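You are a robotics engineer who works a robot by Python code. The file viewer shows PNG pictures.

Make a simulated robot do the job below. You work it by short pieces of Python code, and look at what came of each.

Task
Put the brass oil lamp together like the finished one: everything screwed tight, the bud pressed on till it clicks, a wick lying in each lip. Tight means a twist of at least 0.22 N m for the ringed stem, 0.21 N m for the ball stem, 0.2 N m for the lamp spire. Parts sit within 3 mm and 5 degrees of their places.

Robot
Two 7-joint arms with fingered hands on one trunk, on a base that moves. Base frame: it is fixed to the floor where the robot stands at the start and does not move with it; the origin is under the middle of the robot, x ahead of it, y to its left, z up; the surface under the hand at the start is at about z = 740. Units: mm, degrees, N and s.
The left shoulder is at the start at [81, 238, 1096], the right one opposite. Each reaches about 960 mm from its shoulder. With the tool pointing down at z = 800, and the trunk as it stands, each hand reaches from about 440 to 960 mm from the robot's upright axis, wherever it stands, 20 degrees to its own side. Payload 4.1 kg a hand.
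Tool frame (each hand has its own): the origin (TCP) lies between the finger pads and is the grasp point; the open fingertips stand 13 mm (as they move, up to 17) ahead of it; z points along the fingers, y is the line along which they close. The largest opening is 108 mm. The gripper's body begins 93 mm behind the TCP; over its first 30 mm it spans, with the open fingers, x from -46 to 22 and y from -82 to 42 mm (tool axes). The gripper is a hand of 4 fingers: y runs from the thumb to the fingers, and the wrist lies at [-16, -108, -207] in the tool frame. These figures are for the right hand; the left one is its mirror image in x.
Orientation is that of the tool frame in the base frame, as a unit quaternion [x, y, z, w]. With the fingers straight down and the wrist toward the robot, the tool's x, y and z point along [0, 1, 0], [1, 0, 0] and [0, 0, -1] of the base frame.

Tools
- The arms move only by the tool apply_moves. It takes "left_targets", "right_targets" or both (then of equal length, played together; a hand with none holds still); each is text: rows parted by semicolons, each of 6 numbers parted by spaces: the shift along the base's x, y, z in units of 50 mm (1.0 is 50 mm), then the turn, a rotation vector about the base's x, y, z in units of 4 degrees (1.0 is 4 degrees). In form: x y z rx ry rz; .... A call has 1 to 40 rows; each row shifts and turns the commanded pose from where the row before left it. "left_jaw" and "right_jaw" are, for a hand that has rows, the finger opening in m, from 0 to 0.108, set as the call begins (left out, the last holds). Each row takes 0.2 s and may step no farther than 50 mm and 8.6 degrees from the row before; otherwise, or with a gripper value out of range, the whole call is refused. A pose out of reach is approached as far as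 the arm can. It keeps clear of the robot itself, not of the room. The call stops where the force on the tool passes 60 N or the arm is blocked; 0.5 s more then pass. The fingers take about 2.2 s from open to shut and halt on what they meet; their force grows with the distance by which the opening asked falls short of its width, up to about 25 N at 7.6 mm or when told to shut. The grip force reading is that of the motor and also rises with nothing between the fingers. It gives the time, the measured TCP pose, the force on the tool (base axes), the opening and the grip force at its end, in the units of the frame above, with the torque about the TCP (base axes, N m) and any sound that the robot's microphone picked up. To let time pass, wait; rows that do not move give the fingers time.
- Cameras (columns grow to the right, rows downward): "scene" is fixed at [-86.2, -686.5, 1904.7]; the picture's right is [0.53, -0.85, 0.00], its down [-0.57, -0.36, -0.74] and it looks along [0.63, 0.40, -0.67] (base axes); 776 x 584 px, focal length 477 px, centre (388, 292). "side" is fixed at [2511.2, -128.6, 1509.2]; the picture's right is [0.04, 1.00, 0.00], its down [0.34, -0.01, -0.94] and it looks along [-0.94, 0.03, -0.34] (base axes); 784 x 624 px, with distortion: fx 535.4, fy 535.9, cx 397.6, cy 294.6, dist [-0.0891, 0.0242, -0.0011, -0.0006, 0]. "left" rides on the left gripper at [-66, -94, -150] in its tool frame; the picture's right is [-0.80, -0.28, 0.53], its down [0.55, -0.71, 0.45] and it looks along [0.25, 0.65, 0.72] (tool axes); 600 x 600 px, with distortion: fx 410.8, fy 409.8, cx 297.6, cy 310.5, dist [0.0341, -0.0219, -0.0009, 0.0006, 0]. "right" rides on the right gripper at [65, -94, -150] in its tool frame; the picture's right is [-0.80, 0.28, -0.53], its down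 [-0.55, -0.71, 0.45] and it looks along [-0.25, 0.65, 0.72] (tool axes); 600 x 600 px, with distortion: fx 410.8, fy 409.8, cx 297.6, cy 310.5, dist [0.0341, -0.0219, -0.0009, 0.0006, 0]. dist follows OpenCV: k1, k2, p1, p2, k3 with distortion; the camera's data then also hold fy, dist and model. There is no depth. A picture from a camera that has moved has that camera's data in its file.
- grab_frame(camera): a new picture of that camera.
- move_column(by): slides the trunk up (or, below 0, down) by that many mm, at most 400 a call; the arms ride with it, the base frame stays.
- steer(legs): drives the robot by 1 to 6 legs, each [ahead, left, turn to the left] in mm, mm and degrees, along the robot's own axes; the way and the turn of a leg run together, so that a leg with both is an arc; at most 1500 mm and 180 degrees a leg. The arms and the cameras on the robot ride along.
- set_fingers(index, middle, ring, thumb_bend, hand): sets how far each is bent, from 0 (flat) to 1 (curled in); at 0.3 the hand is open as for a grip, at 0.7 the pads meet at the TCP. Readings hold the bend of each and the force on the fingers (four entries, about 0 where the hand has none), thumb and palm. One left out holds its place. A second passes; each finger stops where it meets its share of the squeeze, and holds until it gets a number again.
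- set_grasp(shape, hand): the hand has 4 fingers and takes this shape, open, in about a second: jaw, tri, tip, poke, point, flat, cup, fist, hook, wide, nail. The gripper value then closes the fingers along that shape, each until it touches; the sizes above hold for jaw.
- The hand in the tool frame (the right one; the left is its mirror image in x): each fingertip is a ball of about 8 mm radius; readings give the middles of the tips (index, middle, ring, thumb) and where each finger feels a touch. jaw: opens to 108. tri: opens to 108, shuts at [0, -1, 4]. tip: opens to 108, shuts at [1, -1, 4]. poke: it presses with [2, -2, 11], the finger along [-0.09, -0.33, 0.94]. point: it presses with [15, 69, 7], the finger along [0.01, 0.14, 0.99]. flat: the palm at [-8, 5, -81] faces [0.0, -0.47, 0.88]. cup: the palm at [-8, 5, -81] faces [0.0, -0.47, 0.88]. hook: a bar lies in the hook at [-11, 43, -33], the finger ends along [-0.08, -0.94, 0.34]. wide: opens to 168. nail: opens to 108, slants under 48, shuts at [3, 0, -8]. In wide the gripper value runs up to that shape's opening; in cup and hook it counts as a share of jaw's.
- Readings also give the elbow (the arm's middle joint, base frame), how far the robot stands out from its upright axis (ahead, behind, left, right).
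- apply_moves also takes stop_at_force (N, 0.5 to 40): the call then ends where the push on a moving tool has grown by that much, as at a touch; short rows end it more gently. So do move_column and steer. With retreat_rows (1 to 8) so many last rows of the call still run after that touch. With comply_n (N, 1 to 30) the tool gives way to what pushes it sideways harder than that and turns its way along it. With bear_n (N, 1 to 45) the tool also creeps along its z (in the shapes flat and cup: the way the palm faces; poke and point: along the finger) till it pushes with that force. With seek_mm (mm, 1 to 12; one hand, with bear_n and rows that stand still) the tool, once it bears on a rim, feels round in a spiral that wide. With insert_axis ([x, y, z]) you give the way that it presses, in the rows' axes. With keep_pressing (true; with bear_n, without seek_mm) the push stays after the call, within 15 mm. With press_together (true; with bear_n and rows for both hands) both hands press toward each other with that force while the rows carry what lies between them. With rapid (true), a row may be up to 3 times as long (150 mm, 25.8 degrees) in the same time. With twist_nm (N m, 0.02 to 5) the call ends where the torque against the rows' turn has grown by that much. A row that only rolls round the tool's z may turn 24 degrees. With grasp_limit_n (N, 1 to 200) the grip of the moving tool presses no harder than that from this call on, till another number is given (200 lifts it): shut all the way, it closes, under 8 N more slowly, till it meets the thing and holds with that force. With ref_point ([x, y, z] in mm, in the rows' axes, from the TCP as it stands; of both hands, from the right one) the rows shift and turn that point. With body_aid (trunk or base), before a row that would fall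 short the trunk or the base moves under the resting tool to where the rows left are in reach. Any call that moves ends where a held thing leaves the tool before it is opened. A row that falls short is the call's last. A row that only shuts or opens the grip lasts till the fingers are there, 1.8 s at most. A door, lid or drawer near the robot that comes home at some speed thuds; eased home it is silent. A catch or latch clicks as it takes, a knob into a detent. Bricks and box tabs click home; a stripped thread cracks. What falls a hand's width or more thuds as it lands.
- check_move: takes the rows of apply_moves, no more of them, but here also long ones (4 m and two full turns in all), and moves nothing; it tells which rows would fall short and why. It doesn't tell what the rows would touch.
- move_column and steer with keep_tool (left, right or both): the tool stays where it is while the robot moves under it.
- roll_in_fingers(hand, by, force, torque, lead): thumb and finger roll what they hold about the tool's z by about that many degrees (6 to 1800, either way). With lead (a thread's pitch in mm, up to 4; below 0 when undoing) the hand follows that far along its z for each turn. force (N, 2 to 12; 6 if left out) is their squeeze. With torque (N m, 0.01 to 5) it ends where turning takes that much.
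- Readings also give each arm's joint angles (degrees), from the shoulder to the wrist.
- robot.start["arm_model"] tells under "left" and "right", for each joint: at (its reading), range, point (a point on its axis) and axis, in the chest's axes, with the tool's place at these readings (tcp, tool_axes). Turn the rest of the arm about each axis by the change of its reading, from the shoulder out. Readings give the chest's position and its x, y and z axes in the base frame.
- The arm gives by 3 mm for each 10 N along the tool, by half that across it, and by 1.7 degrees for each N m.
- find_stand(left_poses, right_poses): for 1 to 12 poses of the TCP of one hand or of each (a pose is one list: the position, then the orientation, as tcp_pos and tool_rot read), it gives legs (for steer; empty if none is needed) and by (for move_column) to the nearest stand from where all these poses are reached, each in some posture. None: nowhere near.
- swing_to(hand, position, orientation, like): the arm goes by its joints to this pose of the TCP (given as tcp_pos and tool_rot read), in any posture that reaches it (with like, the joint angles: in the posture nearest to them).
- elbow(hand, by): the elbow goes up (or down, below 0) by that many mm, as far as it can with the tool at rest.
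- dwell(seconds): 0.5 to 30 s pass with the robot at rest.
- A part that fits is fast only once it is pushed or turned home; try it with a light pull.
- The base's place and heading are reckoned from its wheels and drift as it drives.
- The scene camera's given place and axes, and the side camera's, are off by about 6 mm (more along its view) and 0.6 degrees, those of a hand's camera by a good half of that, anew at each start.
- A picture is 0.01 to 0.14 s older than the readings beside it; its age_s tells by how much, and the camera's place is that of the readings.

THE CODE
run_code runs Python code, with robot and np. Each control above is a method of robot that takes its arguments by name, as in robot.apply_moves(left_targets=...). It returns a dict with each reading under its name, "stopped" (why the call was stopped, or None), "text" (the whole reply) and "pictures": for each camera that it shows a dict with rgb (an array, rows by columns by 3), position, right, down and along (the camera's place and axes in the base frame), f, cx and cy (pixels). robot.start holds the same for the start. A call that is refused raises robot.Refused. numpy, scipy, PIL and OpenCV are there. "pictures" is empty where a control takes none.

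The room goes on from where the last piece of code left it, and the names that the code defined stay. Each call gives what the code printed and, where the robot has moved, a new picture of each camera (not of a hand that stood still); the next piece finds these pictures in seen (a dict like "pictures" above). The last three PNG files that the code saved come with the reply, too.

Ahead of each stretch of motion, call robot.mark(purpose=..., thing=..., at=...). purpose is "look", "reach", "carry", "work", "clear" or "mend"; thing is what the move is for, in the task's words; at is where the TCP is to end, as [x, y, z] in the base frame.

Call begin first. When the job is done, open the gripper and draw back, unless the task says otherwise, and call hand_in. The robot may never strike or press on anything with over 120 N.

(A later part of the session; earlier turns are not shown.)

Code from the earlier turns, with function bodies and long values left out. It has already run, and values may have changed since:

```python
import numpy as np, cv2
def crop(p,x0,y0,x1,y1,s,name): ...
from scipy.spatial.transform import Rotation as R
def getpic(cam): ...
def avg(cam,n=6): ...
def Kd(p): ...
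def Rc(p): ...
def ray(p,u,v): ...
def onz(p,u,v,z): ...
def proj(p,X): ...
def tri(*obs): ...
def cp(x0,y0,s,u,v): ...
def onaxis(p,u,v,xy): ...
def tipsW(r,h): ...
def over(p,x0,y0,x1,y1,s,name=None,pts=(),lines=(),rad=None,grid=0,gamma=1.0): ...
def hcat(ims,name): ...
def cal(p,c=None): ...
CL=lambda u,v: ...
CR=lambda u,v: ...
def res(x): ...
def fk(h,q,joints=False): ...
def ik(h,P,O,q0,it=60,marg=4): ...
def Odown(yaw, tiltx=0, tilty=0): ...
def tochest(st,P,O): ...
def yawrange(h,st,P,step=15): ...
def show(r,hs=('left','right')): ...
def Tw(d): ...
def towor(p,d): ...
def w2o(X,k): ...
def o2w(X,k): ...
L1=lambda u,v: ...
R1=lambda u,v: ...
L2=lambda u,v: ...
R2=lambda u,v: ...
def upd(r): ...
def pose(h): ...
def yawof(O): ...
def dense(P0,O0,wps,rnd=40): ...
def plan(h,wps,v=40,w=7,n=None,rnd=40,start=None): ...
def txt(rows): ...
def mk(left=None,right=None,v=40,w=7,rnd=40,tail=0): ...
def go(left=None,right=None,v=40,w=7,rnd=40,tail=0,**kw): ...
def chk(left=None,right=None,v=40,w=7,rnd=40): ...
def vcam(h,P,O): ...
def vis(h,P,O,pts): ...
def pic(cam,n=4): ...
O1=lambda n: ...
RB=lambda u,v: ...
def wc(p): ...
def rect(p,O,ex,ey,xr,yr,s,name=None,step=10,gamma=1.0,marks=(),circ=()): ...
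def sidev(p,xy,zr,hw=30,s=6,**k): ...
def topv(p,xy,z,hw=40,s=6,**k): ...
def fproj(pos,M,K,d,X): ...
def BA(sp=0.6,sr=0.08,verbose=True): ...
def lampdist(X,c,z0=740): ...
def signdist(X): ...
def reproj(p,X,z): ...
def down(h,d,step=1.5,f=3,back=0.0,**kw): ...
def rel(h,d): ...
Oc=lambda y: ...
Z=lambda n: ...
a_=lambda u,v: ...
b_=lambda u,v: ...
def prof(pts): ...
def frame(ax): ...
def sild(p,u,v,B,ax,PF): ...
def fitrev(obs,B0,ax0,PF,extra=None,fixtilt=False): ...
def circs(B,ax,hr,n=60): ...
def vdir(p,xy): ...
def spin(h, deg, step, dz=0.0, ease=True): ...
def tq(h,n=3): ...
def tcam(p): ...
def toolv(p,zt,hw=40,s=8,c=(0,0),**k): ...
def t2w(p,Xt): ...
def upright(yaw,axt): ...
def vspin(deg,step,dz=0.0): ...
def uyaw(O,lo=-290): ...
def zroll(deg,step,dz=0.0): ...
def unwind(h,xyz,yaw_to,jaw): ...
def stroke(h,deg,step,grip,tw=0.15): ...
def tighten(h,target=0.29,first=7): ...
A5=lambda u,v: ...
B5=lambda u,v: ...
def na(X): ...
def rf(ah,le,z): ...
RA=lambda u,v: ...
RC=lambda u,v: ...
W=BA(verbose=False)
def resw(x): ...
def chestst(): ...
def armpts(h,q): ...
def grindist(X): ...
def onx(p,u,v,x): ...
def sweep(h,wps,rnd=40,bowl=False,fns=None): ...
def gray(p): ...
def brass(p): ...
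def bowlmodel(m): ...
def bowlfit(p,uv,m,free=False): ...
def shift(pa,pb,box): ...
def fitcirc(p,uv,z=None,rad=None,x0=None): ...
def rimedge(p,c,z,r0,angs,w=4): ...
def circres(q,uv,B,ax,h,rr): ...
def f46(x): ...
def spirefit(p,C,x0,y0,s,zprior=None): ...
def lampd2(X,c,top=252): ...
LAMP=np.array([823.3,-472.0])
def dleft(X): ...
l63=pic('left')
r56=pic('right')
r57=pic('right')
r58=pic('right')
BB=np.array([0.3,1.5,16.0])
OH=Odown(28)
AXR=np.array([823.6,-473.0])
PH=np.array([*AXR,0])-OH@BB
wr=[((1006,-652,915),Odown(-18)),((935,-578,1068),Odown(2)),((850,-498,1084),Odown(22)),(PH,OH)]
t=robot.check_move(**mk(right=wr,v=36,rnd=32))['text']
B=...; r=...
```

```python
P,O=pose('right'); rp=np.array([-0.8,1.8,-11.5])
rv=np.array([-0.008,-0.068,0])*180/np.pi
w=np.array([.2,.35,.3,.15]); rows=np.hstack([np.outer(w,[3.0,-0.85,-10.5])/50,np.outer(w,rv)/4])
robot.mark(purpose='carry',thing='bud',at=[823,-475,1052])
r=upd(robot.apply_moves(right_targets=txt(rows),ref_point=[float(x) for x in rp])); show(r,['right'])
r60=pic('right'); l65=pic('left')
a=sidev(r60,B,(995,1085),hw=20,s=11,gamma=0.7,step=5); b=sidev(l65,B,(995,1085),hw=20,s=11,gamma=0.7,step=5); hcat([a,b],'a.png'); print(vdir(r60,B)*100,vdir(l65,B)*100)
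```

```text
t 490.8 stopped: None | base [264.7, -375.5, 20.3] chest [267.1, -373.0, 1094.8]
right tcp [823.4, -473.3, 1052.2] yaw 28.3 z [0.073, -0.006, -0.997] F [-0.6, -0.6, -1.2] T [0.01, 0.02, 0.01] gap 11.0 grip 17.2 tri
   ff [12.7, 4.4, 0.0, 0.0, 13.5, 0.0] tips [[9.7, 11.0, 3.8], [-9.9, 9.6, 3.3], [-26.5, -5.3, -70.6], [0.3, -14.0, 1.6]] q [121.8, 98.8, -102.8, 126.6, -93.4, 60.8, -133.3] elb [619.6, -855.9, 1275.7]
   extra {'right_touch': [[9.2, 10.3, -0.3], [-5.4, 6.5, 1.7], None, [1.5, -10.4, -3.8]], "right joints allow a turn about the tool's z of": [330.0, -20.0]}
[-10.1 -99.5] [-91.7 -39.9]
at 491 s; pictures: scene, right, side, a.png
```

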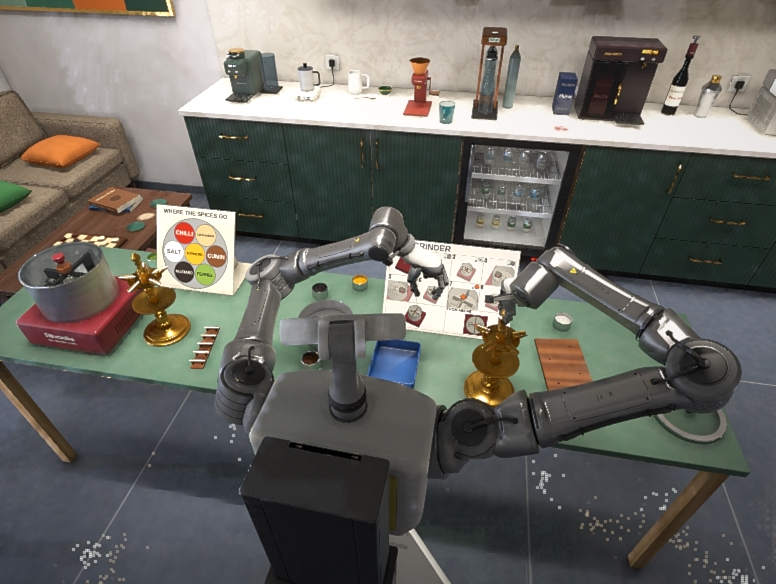

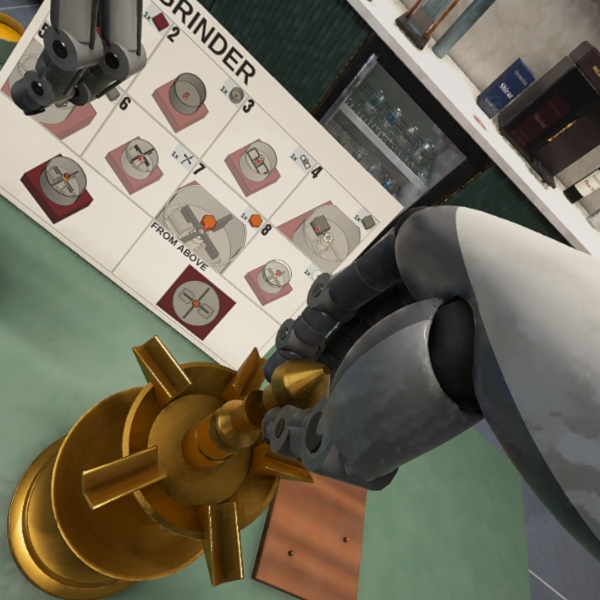

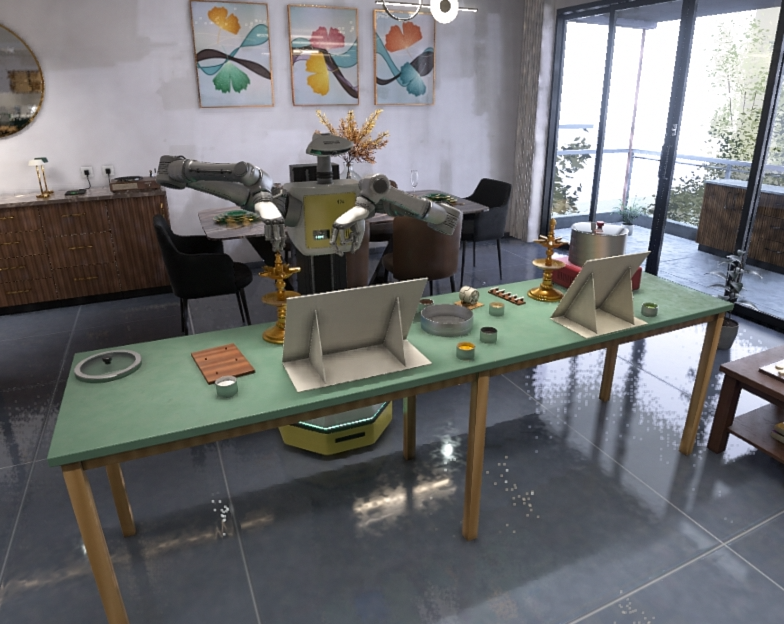

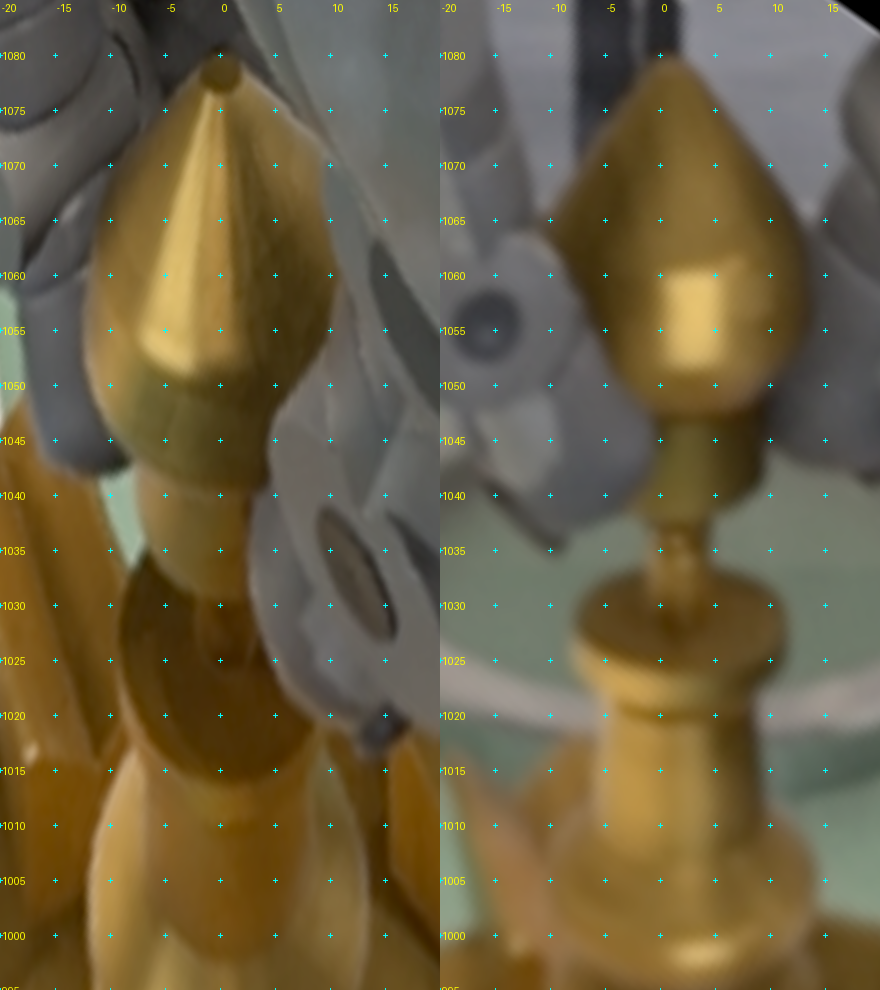

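```python
rows=[[-0.35,-0.05,-2]]+[[0,0,-1.5]]*9
rows=np.hstack([np.array(rows)/50,np.zeros((len(rows),3))])
robot.mark(purpose='work',thing='bud',at=[823,-473,1039])
r=upd(robot.apply_moves(right_targets=txt(rows),stop_at_force=5)); show(r,['right'])
other=lambda r:[l for l in r['text'].split('\n') if not l.startswith(('left','right','chest','robot','stands','trunk','clock'))]
print(other(r))
r61=pic('right'); l66=pic('left')
a=sidev(r61,B,(995,1085),hw=20,s=11,gamma=0.7,step=5); b=sidev(l66,B,(995,1085),hw=20,s=11,gamma=0.7,step=5); hcat([a,b],'a.png')
```

```text
t 493.4 stopped: stopped in row 10 (right hand): the force on the tool changed by as much as was asked; the commanded pose now lies on the row's line, as far along as the tool got | base [264.7, -375.5, 20.3] chest [267.1, -372.7, 1094.7]
right tcp [823.2, -475.6, 1039.4] yaw 28.3 z [0.073, -0.006, -0.997] F [0.0, 2.2, -2.5] T [-0.03, 0.0, -0.01] gap 11.0 grip 16.9 tri
   ff [13.2, 6.4, 0.0, 0.1, 13.4, 0.0] tips [[9.7, 11.0, 3.8], [-9.9, 9.6, 3.3], [-26.5, -5.3, -70.6], [0.3, -14.0, 1.6]] q [120.3, 98.8, -103.0, 127.6, -95.2, 59.7, -131.9] elb [618.6, -856.4, 1271.9]
   extra {'right_touch': [[8.8, 8.9, 0.4], [-5.4, 7.6, 1.9], None, [1.2, -10.8, -2.2]], "right joints allow a turn about the tool's z of": [330.0, -20.0], 'heard': 'snap', 'stopped in row 10 (right hand)': "the force on the tool changed by as much as was asked; the commanded pose now lies on the row's line, as far along as the tool got"}
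['heard: snap', "stopped in row 10 (right hand): the force on the tool changed by as much as was asked; the commanded pose now lies on the row's line, as far along as the tool got"]
at 493 s; pictures: scene, right, side, a.png
```

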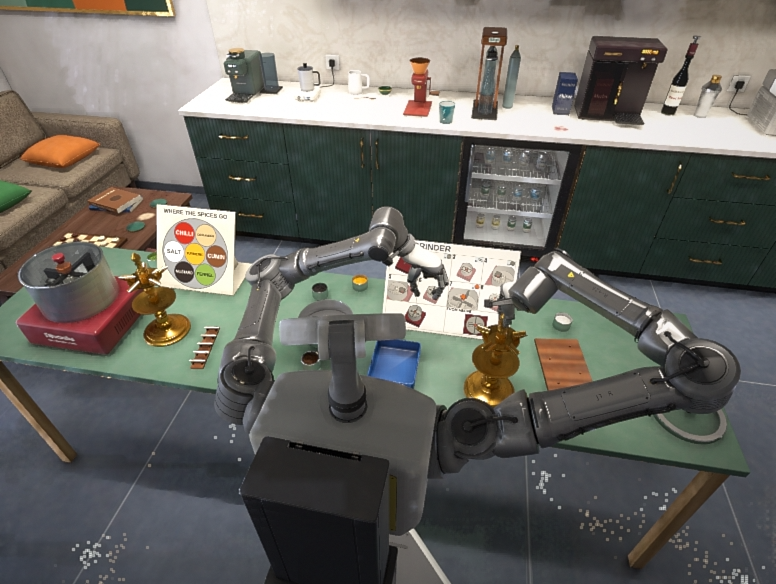

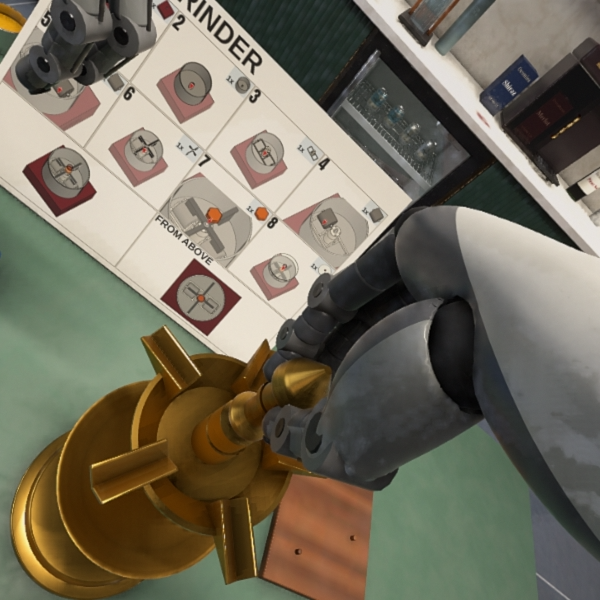

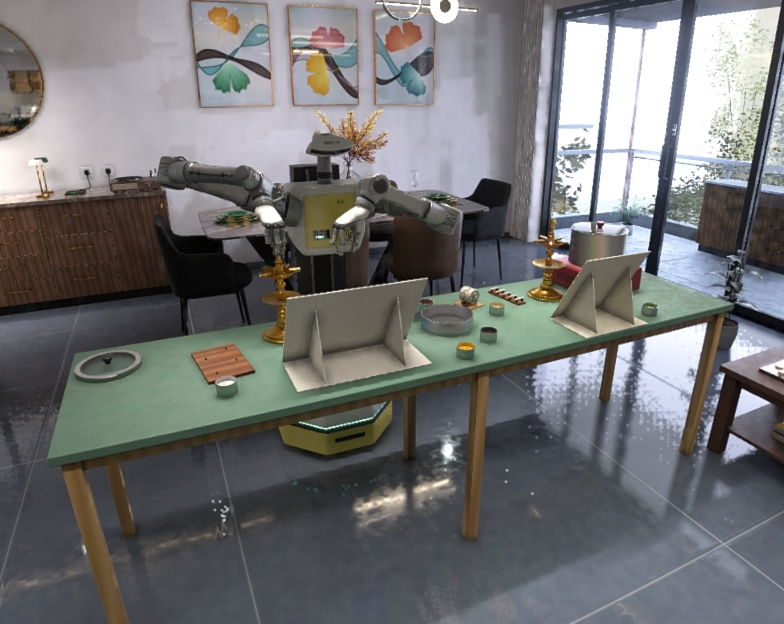

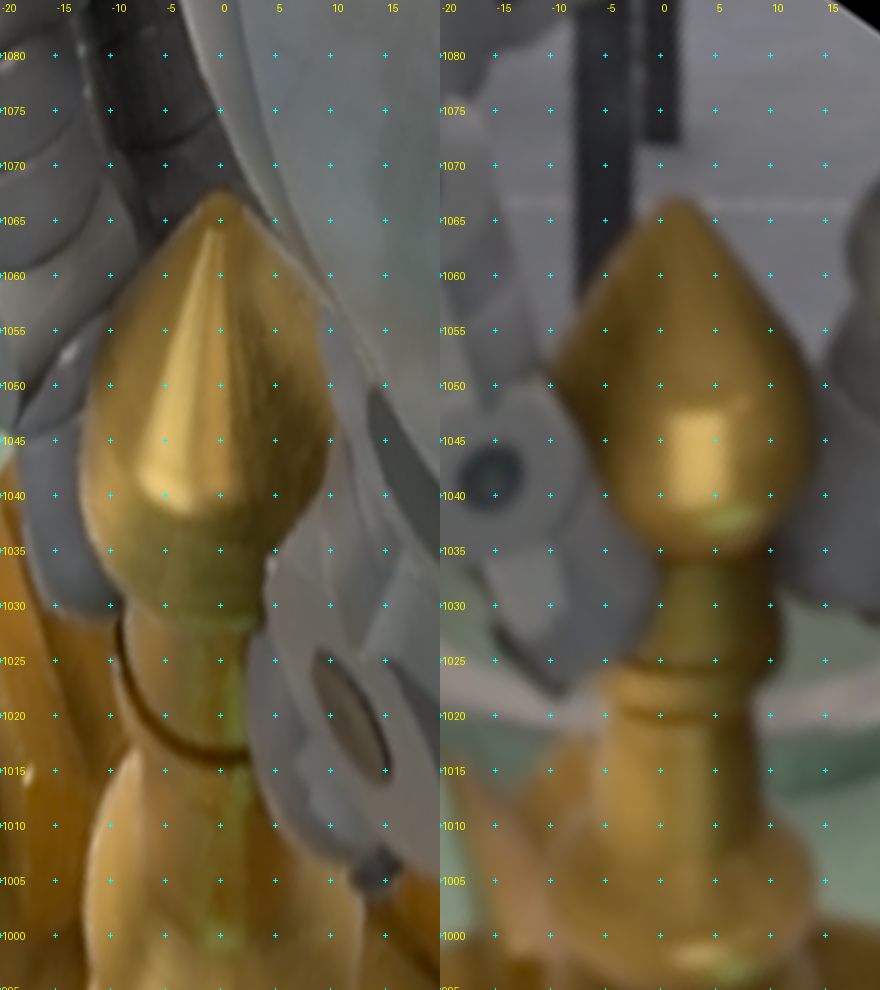

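```python
robot.mark(purpose='work',thing='bud',at=[823,-475,1040])
r=upd(robot.apply_moves(right_targets=txt([[0,0.2/50,0.3/50,0,0,0],[0,0.1/50,0.3/50,0,0,0],[0,0,0.2/50,0,0,0]]+[[0]*6]*3))); show(r,['right']); print(other(r))
l67=pic('left')
hcat([sidev(p,B,(1005,1075),hw=20,s=11,gamma=0.7,step=5) for p in (l66,l67)],'a.png')
```

```text
t 495.1 stopped: None | base [264.7, -375.5, 20.3] chest [267.1, -372.7, 1094.7]
right tcp [823.2, -475.6, 1039.4] yaw 28.3 z [0.073, -0.006, -0.997] F [-0.7, 2.4, -3.2] T [-0.01, 0.01, -0.01] gap 10.9 grip 17.2 tri
   ff [13.2, 6.2, 0.0, 0.0, 13.4, 0.0] tips [[9.7, 11.0, 3.8], [-9.9, 9.6, 3.3], [-26.5, -5.3, -70.6], [0.3, -14.0, 1.6]] q [120.3, 98.8, -103.0, 127.6, -95.2, 59.7, -131.9] elb [618.6, -856.4, 1271.9]
   extra {'left_mean force': [-0.01, 0.03, 0.37], 'right_mean force': [-0.62, 2.26, -2.55], 'right_touch': [[9.0, 9.3, 0.0], [-5.4, 7.0, 2.1], None, [0.9, -10.1, -2.1]], "right joints allow a turn about the tool's z of": [330.0, -20.0]}
[]
at 495 s; pictures: scene, side, a.png
```

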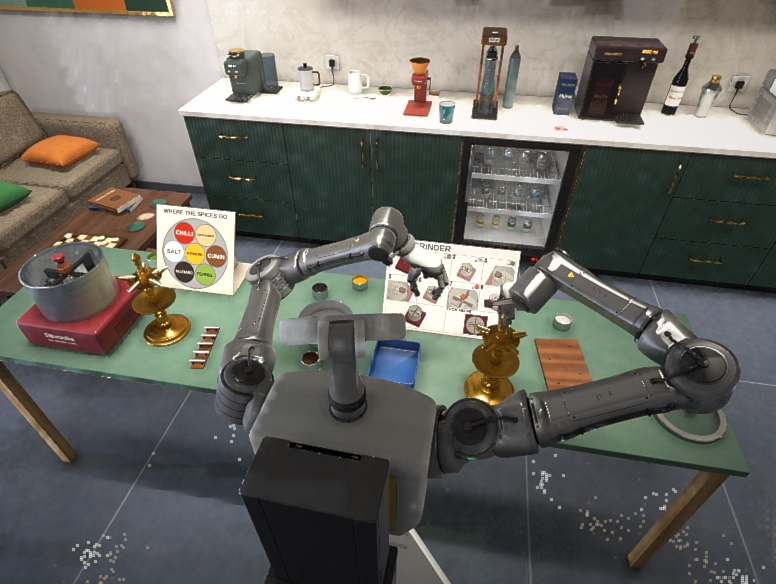

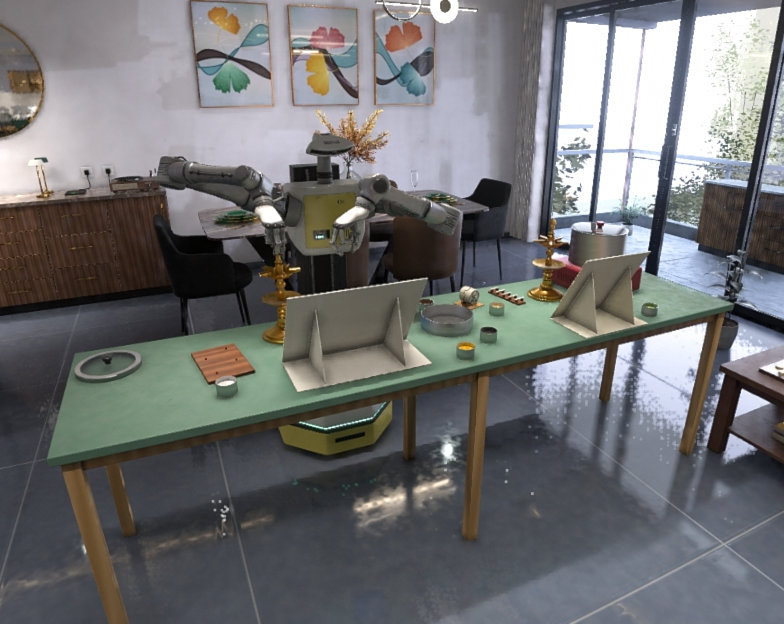

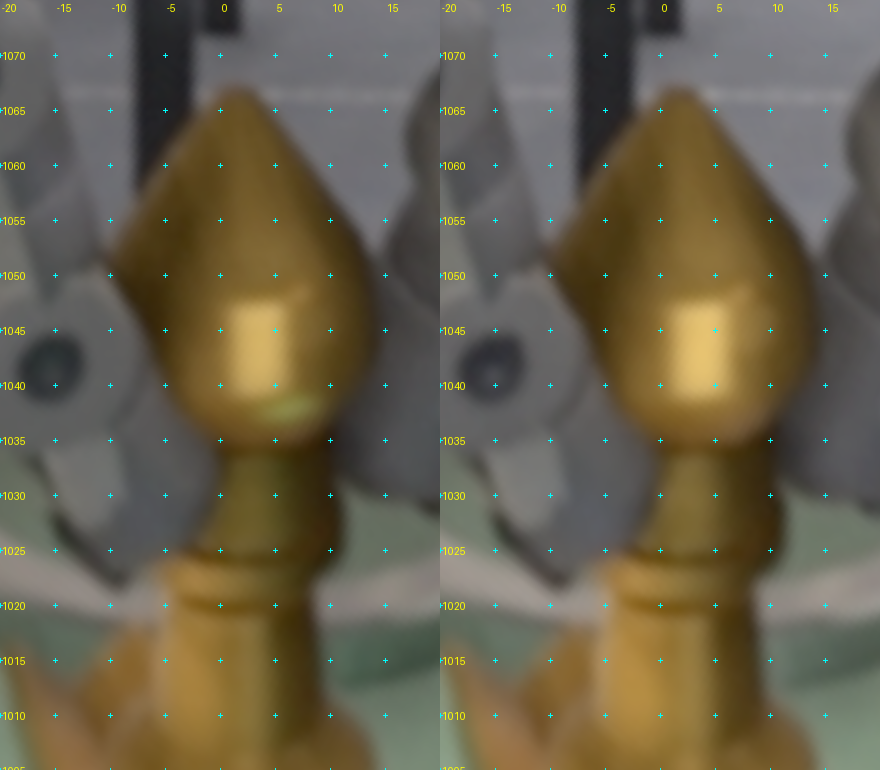

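```python
r=upd(robot.apply_moves(right_targets=txt([[0,0.1/50,0.5/50,0,0,0],[0,0.1/50,0.5/50,0,0,0]]+[[0]*6]*3),stop_at_force=3.5)); show(r,['right']); print(other(r))
l68=pic('left')
hcat([sidev(p,B,(1005,1075),hw=20,s=11,gamma=0.7,step=5) for p in (l66,l68)],'a.png')
```

```text
t 496.6 stopped: None | base [264.7, -375.5, 20.3] chest [267.3, -372.8, 1094.7]
right tcp [823.3, -475.6, 1039.6] yaw 28.3 z [0.073, -0.006, -0.997] F [-1.9, 2.0, -5.2] T [0.01, -0.02, -0.02] gap 10.8 grip 16.4 tri
   ff [13.3, 5.5, 0.1, 0.0, 13.8, 0.1] tips [[9.7, 11.0, 3.8], [-9.9, 9.6, 3.3], [-26.5, -5.3, -70.6], [0.3, -14.0, 1.6]] q [120.3, 98.8, -103.0, 127.6, -95.2, 59.8, -131.9] elb [618.6, -856.4, 1271.9]
   extra {'left_mean force': [-0.01, -0.21, 0.12], 'right_mean force': [-1.4, 2.0, -5.54], 'right_touch': [[8.4, 9.7, 0.2], [-5.3, 7.8, 0.9], None, [0.2, -9.5, -2.8]], "right joints allow a turn about the tool's z of": [330.0, -20.0]}
[]
at 497 s; pictures: scene, side, a.png
```

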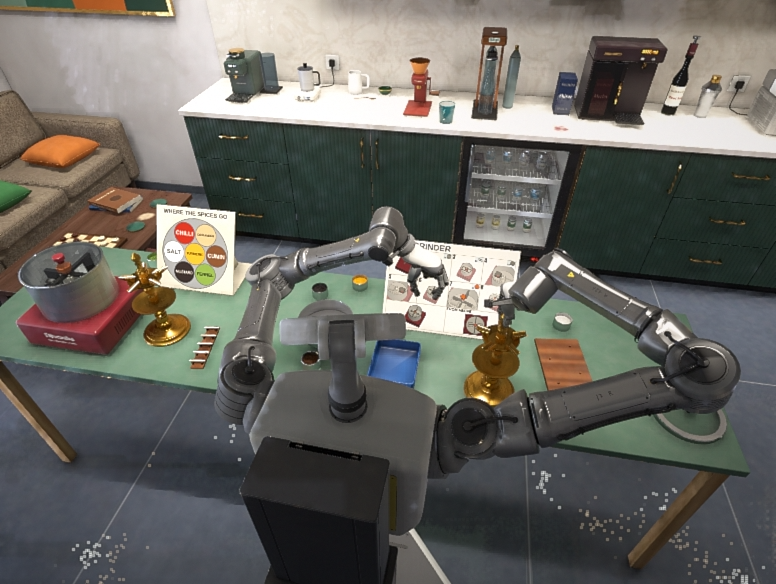

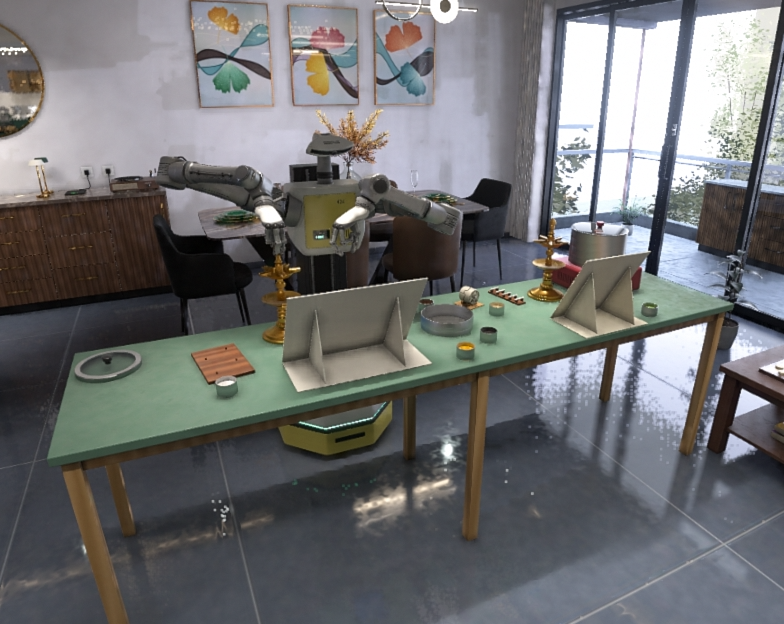

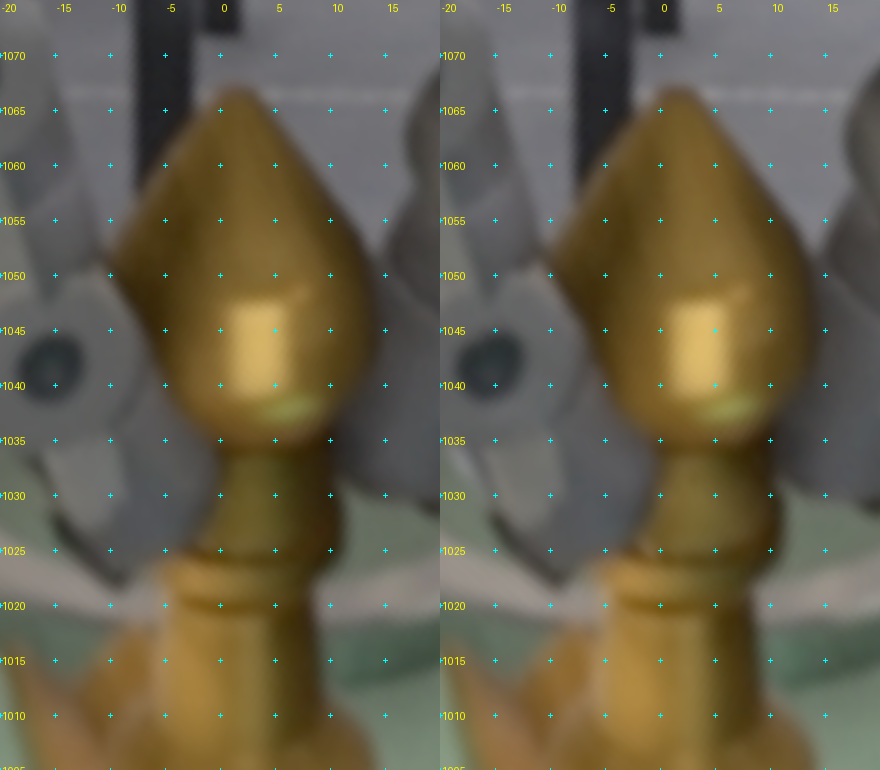

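```python
LAMPL=np.array([825.0,-474.0])
def lipcorners(c,a0,z=977.2,ro=70,ri=34,hw=8.2):
    out=[]
    for k in range(5):
        a=np.radians(a0+72*k); e=np.array([np.cos(a),np.sin(a),0]); t=np.array([-np.sin(a),np.cos(a),0]); C=np.array([c[0],c[1],z])
        out.append(np.array([C+rr*e+s*hw*t for s in (-1,1) for rr in np.linspace(ri,ro,10)]))
    return out
a=topv(r61,(823.5,-473),977.5,hw=85,s=5,gamma=0.7,step=20); b=topv(l63,(823.5,-473),977.5,hw=85,s=5,gamma=0.7,step=20); hcat([a,b],'a.png')
```

```text
at 497 s; pictures: a.png
```

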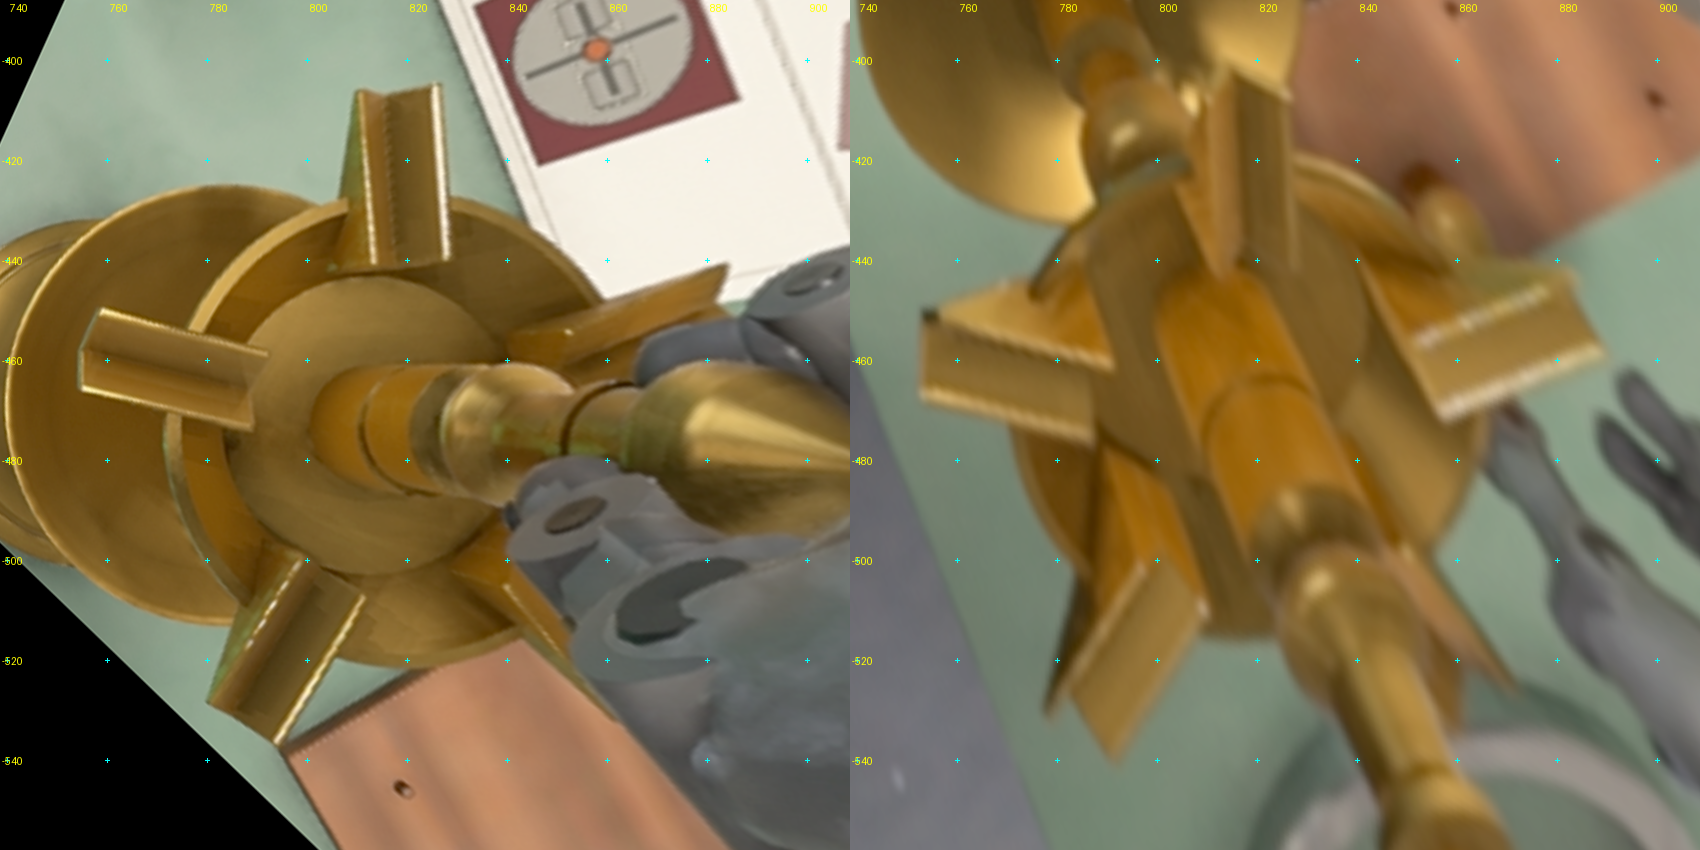

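```python
def OLean(yaw,lean): return Odown(yaw)@R.from_euler('y',lean,degrees=True).as_matrix()
W0=(w2o(W['w0a'],1)+w2o(W['w0b'],1))/2+[4,0,0]; print(W0)
eR=np.array([np.cos(np.radians(210.6)),np.sin(np.radians(210.6)),0]); WK=[W0+36.5*k*eR for k in range(5)]; print(np.round(WK))
P,O=pose('right')
wr=[((P[0]-3,P[1],1108),O),((865,-620,1125),Odown(5)),((930,-880,1020),Odown(-28))]
wl=[((640,60,1010),Odown(-15)),((470,300,890),Odown(22)),((WK[4][0],WK[4][1],812),Odown(30.6))]
print(robot.check_move(**mk(wl,wr,v=42,rnd=30))['text'])
FL=np.array([478,548.])
sweep('left',wl,fns={'fin':lambda X:lampdist(X,FL)})
sweep('right',wr,rnd=22,fns={'lamp':lambda X:lampd2(X,LAMP,328)})
vis('left',wl[-1][0],wl[-1][1],{str(k):WK[k] for k in range(5)}|{'fl':(*FL,976)})
```

```text
[557.5 414.6 760.8]
[[558. 415. 761.]
 [526. 396. 761.]
 [495. 377. 761.]
 [463. 359. 761.]
 [432. 340. 761.]]
every row is in reach
left fingertips at the last pose, as now bent (base frame): [[455.0, 344.0, 807.0], [444.0, 360.0, 808.0], [410.0, 359.0, 872.0], [409.0, 329.0, 809.0]]
right fingertips at the last pose, as now bent (base frame): [[945.0, -876.0, 1018.0], [934.0, -892.0, 1019.0], [914.0, -901.0, 1093.0], [918.0, -873.0, 1020.0]]
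[ 810. -251. 1034.] -60 True [ 79.  34. -45. 111.  88. -79.  10.] ['fin hand 664 arm 347 bowl 0']
[ 776. -190. 1029.] -51 True [ 74.  43. -43. 121.  86. -79.  18.] ['fin hand 599 arm 286 bowl 0']
[ 743. -129. 1024.] -42 True [ 69.  53. -39. 128.  85. -79.  24.] ['fin hand 538 arm 238 bowl 0']
[ 710.  -68. 1020.] -33 True [ 62.  63. -34. 134.  85. -78.  28.] ['fin hand 481 arm 213 bowl 0']
[ 676.   -6. 1015.] -25 True [ 55.  74. -29. 138.  86. -75.  31.] ['fin hand 429 arm 220 bowl 0']
[ 642.   54. 1008.] -16 True [ 44.  85. -22. 139.  87. -70.  31.] ['fin hand 380 arm 264 bowl 0']
[606. 108. 986.] -8 True [ 25. 100. -14. 140.  86. -56.  32.] ['fin hand 331 arm 312 bowl 0']
[569. 161. 960.] 1 True [ 10. 125. -23. 139.  82. -24.  38.] ['fin hand 283 arm 293 bowl 0']
[531. 214. 933.] 9 True [ 16. 129. -42. 138.  69. -16.  47.] ['fin hand 214 arm 251 bowl 0']
[494. 266. 907.] 17 True [ 23. 128. -58. 133.  57. -13.  56.] ['fin hand 147 arm 214 bowl 0']
[460. 310. 869.] 24 True [ 35. 124. -78. 128.  41. -12.  69.] ['fin hand 98 arm 183 bowl 0']
[432. 340. 812.] 31 True [  55.  120. -107.  120.   15.  -10.   90.] ['fin hand 76 arm 163 bowl 0']
[ 823. -476. 1040.] 28 True [ 120.   98. -103.  127.  -95.   59. -132.] ['lamp hand 22 arm 154 bowl 0']
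[ 821. -476. 1086.] 28 True [ 124.   98. -101.  124.  -89.   64. -136.] ['lamp hand 25 arm 195 bowl 0']
[ 827. -498. 1111.] 25 True [ 126.  101. -100.  121.  -87.   69. -138.] ['lamp hand 41 arm 221 bowl 0']
[ 841. -542. 1116.] 18 True [ 126.  105. -100.  118.  -87.   73. -139.] ['lamp hand 68 arm 234 bowl 0']
[ 855. -586. 1121.] 10 True [ 126.  108. -101.  115.  -88.   77. -139.] ['lamp hand 111 arm 250 bowl 0']
[ 867. -629. 1120.] 4 True [ 126.  111. -101.  111.  -90.   79. -140.] ['lamp hand 151 arm 264 bowl 0']
[ 878. -671. 1104.] -1 True [ 125.  115. -102.  110.  -93.   79. -140.] ['lamp hand 171 arm 268 bowl 0']
[ 888. -713. 1088.] -7 True [ 123.  117. -104.  107.  -96.   78. -140.] ['lamp hand 191 arm 276 bowl 0']
[ 899. -755. 1071.] -12 True [ 122.  120. -105.  104.  -98.   77. -141.] ['lamp hand 214 arm 287 bowl 0']
[ 909. -796. 1054.] -17 True [ 120.  121. -107.  101. -100.   75. -140.] ['lamp hand 233 arm 302 bowl 0']
[ 919. -838. 1037.] -23 True [ 119.  122. -109.   96. -102.   72. -140.] ['lamp hand 258 arm 314 bowl 0']
[ 930. -880. 1020.] -28 True [ 117.  121. -112.   91. -103.   69. -140.] ['lamp hand 280 arm 314 bowl 0']
left (np.float64(431.8320678917666), np.float64(340.3274568926033), 812) 31 0(283,251) m12 d321 | 1(296,283) m0 d294 | 2(311,319) m28 d270 | 3(329,363) m68 d249 | 4(352,417) m61 d232 | fl(-207,196) m-207 d326
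at 497 s; pictures: scene, side
```

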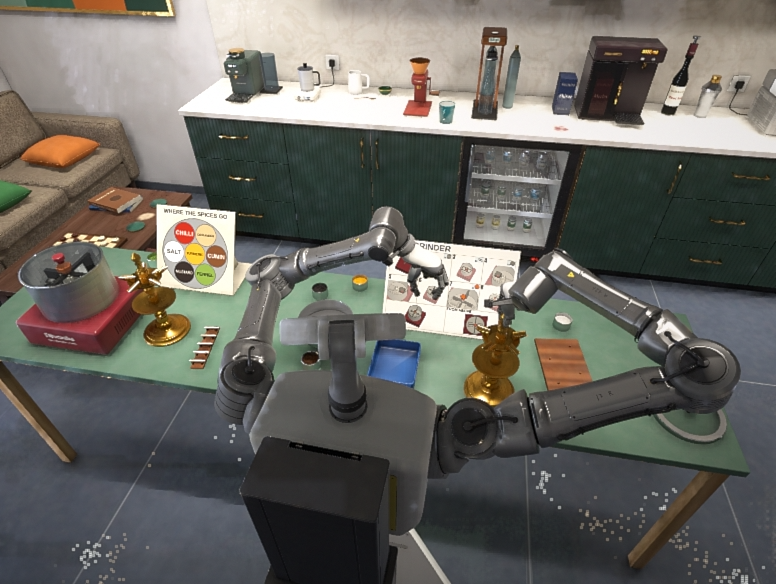

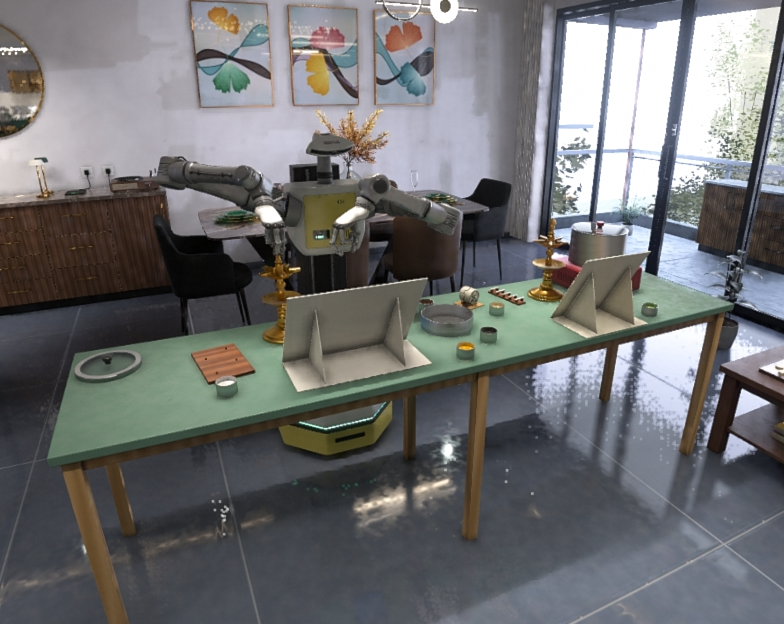

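```python
wl=[((770,-20,1020),Odown(-28)),((660,210,940),Odown(8)),((470,325,850),Odown(28)),((WK[4][0],WK[4][1],806),Odown(30.6))]
sweep('left',wl,rnd=50,fns={'fin':lambda X:lampdist(X,FL)})
rl=plan('left',wl,v=44,rnd=50); rr=np.vstack([np.zeros((3,6)),plan('right',wr,v=38,rnd=22)]); n=max(len(rl),len(rr)); print(len(rl),len(rr))
rl=plan('left',wl,v=44,rnd=50,n=n); rr=np.vstack([np.zeros((3,6)),plan('right',wr,v=38,rnd=22,n=n-3)])
t=robot.check_move(left_targets=txt(rl),right_targets=txt(rr))['text']; print(t)
if t.startswith('every row'):
    robot.mark(purpose='reach',thing='wick',at=[432,340,806])
    r=upd(robot.set_grasp(shape='tip',hand='left'))
    r=upd(robot.apply_moves(left_targets=txt(rl),left_jaw=0.020,right_targets=txt(rr),right_jaw=0.042)); show(r); print(other(r))
    l69=pic('left')
    topv(l69,(470,360),760.5,hw=80,s=6,name='a.png',gamma=0.8,marks=[w[:2] for w in WK])
```

```text
[ 810. -251. 1034.] -60 True [ 79.  34. -45. 111.  88. -79.  10.] ['fin hand 664 arm 347 bowl 0']
[ 797. -180. 1029.] -50 True [ 74.  43. -43. 117.  86. -79.  16.] ['fin hand 598 arm 290 bowl 0']
[ 785. -108. 1025.] -40 True [ 70.  51. -40. 120.  84. -79.  20.] ['fin hand 535 arm 246 bowl 0']
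[ 771.  -37. 1020.] -30 True [ 65.  59. -38. 122.  83. -78.  23.] ['fin hand 476 arm 219 bowl 0']
[ 747.   29. 1003.] -20 True [ 58.  68. -35. 125.  81. -76.  27.] ['fin hand 416 arm 209 bowl 0']
[717.  92. 981.] -11 True [ 49.  76. -32. 127.  78. -72.  30.] ['fin hand 357 arm 223 bowl 0']
[687. 154. 959.] -1 True [ 39.  83. -29. 127.  75. -66.  33.] ['fin hand 300 arm 240 bowl 0']
[650. 210. 936.] 8 True [ 28.  91. -25. 126.  72. -58.  38.] ['fin hand 248 arm 238 bowl 0']
[596. 249. 910.] 15 True [  9. 105. -21. 127.  69. -42.  45.] ['fin hand 199 arm 215 bowl 0']
[538. 284. 882.] 21 True [  2. 121. -36. 127.  50. -18.  67.] ['fin hand 141 arm 185 bowl 0']
[481. 317. 852.] 27 True [ 18. 121. -64. 124.  28. -12.  85.] ['fin hand 94 arm 167 bowl 0']
[432. 340. 806.] 31 True [ 45. 119. -99. 116.  -1.  -7. 108.] ['fin hand 77 arm 162 bowl 0']
20 18
every row is in reach
left fingertips at the last pose, as now bent (base frame): [[456.0, 343.0, 801.0], [445.0, 360.0, 802.0], [410.0, 359.0, 866.0], [410.0, 329.0, 803.0]]
right fingertips at the last pose, as now bent (base frame): [[944.0, -876.0, 1018.0], [934.0, -892.0, 1019.0], [913.0, -902.0, 1093.0], [918.0, -873.0, 1020.0]]
t 502.6 stopped: None | base [264.7, -375.6, 20.3] chest [264.9, -371.6, 1095.0]
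left tcp [431.5, 339.1, 807.7] yaw 30.4 z [0.003, 0.005, -1.0] F [0.3, 0.2, 0.1] T [0.0, -0.01, 0.0] gap 18.3 grip 0.1 tip
   ff [0.1, 0.0, 0.0, 0.0, 0.0, 0.1] tips [[-0.2, 17.1, 4.8], [8.8, -4.3, -51.5], [26.7, -7.3, -59.4], [1.0, -18.4, 3.5]] q [46.6, 119.2, -100.3, 116.9, -2.0, -7.5, 108.1] elb [100.0, 201.0, 1241.3]
right tcp [930.8, -877.7, 1023.3] yaw -27.8 z [-0.007, 0.0, -1.0] F [0.2, -0.1, 0.6] T [0.0, 0.02, 0.0] gap 42.7 grip 0.0 tri
   ff [0.0, 0.2, 0.0, 0.0, 0.1, 0.0] tips [[9.6, 29.9, 3.3], [-9.5, 29.4, 3.4], [-26.0, -7.4, -60.4], [-1.9, -29.5, 3.5]] q [116.4, 121.3, -110.5, 90.4, -102.2, 69.7, -140.2] elb [508.9, -925.6, 1200.2]
   extra {"left joints allow a turn about the tool's z of": [350.0, -120.0], "right joints allow a turn about the tool's z of": [130.0, -20.0]}
[]
at 503 s; pictures: scene, right, left, side, a.png
```

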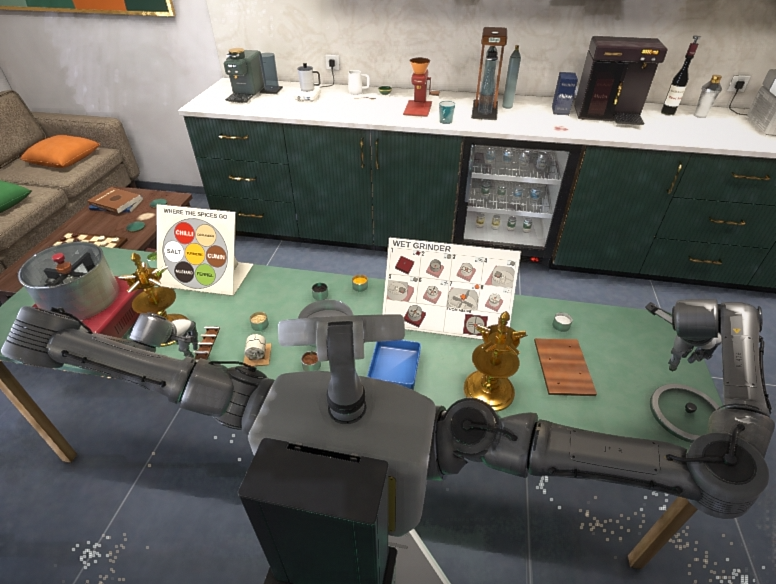

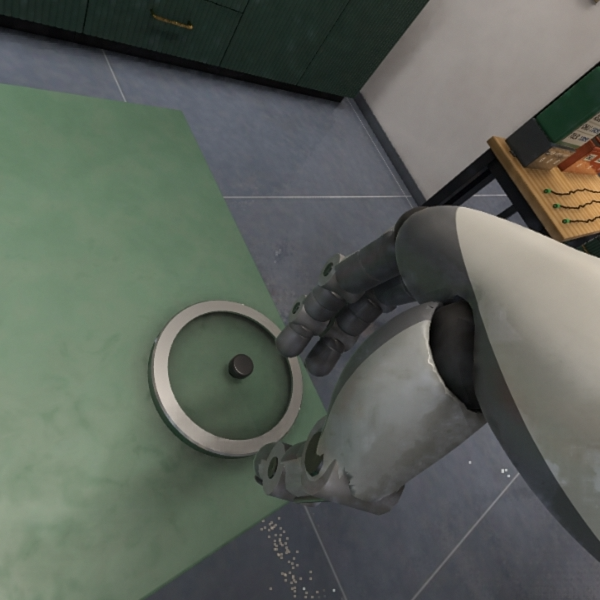

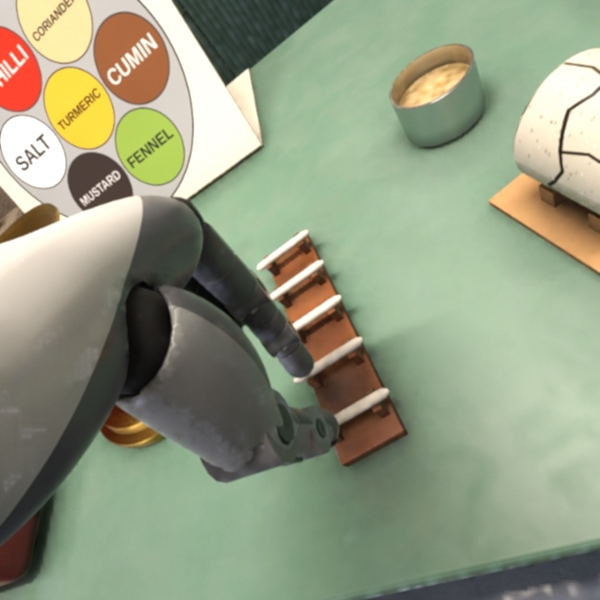

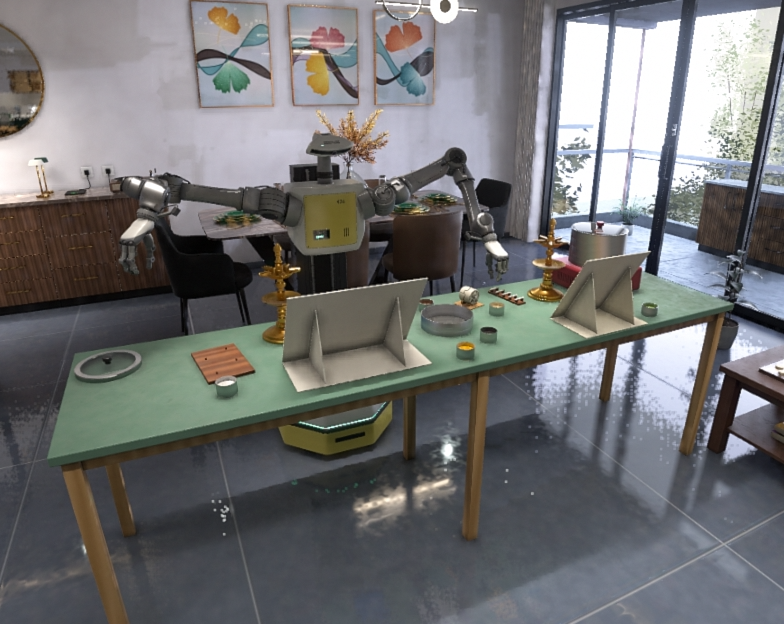

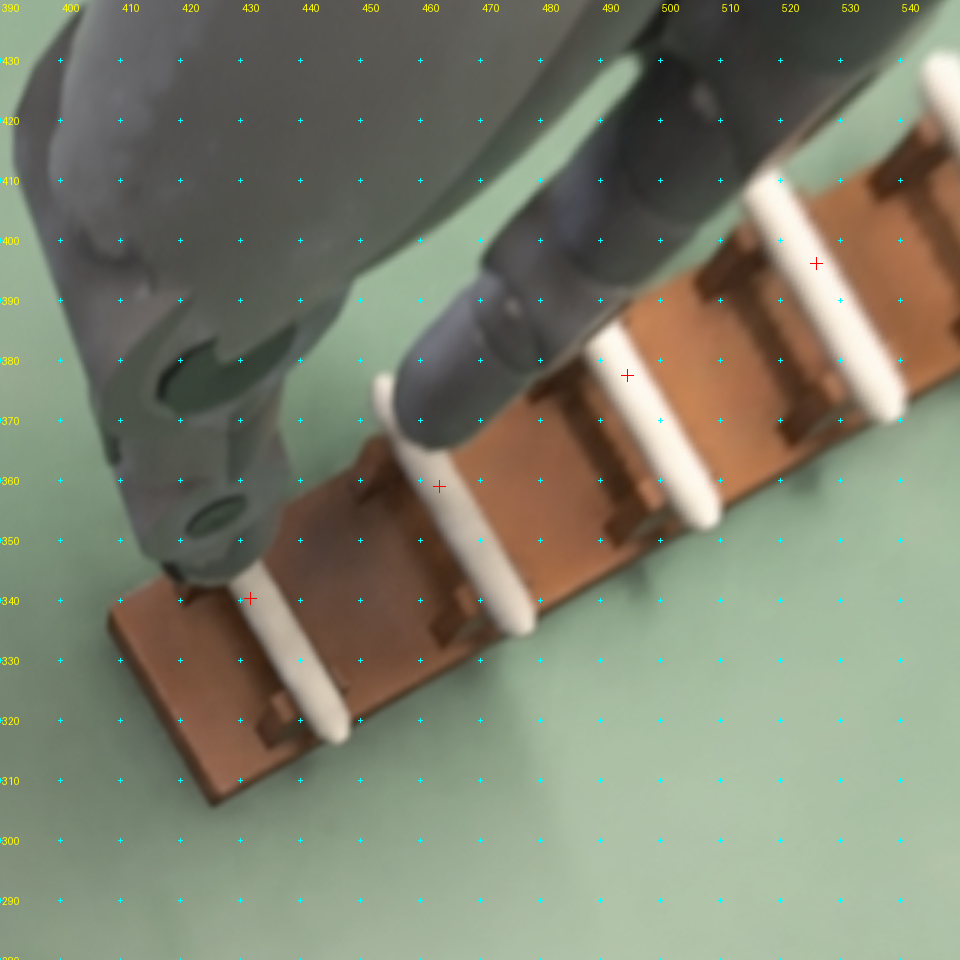

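```python
def tv2w(p,xy,zp,z): return reproj(p,(xy[0],xy[1],zp),z)
ends69=[(446.8,316.5),(477.7,334.3),(508.5,352.0),(539.3,369.8)]
eW=np.array([np.cos(np.radians(119.7)),np.sin(np.radians(119.7)),0])
c4=tv2w(l69,ends69[0],760.5,759)+25.0*eW; T0=t2w(l69,(0.4,-0.6,0)); P=pose('left')[0]; print(c4,T0,P)
d=np.array([c4[0]-T0[0],c4[1]-T0[1],779-(T0[2]+P[2])/2]); print(d)
robot.mark(purpose='reach',thing='wick',at=[float(x) for x in P+d])
r=go(left=[(P+d,Odown(29.7))],v=16)
l70=pic('left')
hcat([over(l69,280,280,420,475,5,grid=20,gamma=1.2),over(l70,260,250,400,475,5,grid=20,gamma=1.2)],'a.png')
```

```text
[434.9 338.8 759. ] [429.8 339.  806.7] [431.5 339.1 807.7]
[  5.1  -0.2 -28.2]
t 504.5 stopped: None | base [264.7, -375.5, 20.3] chest [264.8, -371.5, 1095.0]
left tcp [436.5, 339.7, 778.3] yaw 29.8 z [-0.007, -0.0, -1.0] F [0.1, -0.6, -0.1] T [0.03, -0.02, 0.01] gap 18.3 grip 0.0 tip
   ff [0.0, 0.0, 0.0, 0.1, 0.0, 0.1] tips [[-0.2, 17.1, 4.8], [8.8, -4.3, -51.5], [26.7, -7.3, -59.4], [1.0, -18.4, 3.5]] q [54.6, 115.3, -110.0, 113.0, -10.4, -7.3, 115.2] elb [110.7, 214.0, 1222.4]
   extra {"left joints allow a turn about the tool's z of": [0.0, -120.0]}
at 504 s; pictures: scene, left, side, a.png
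```

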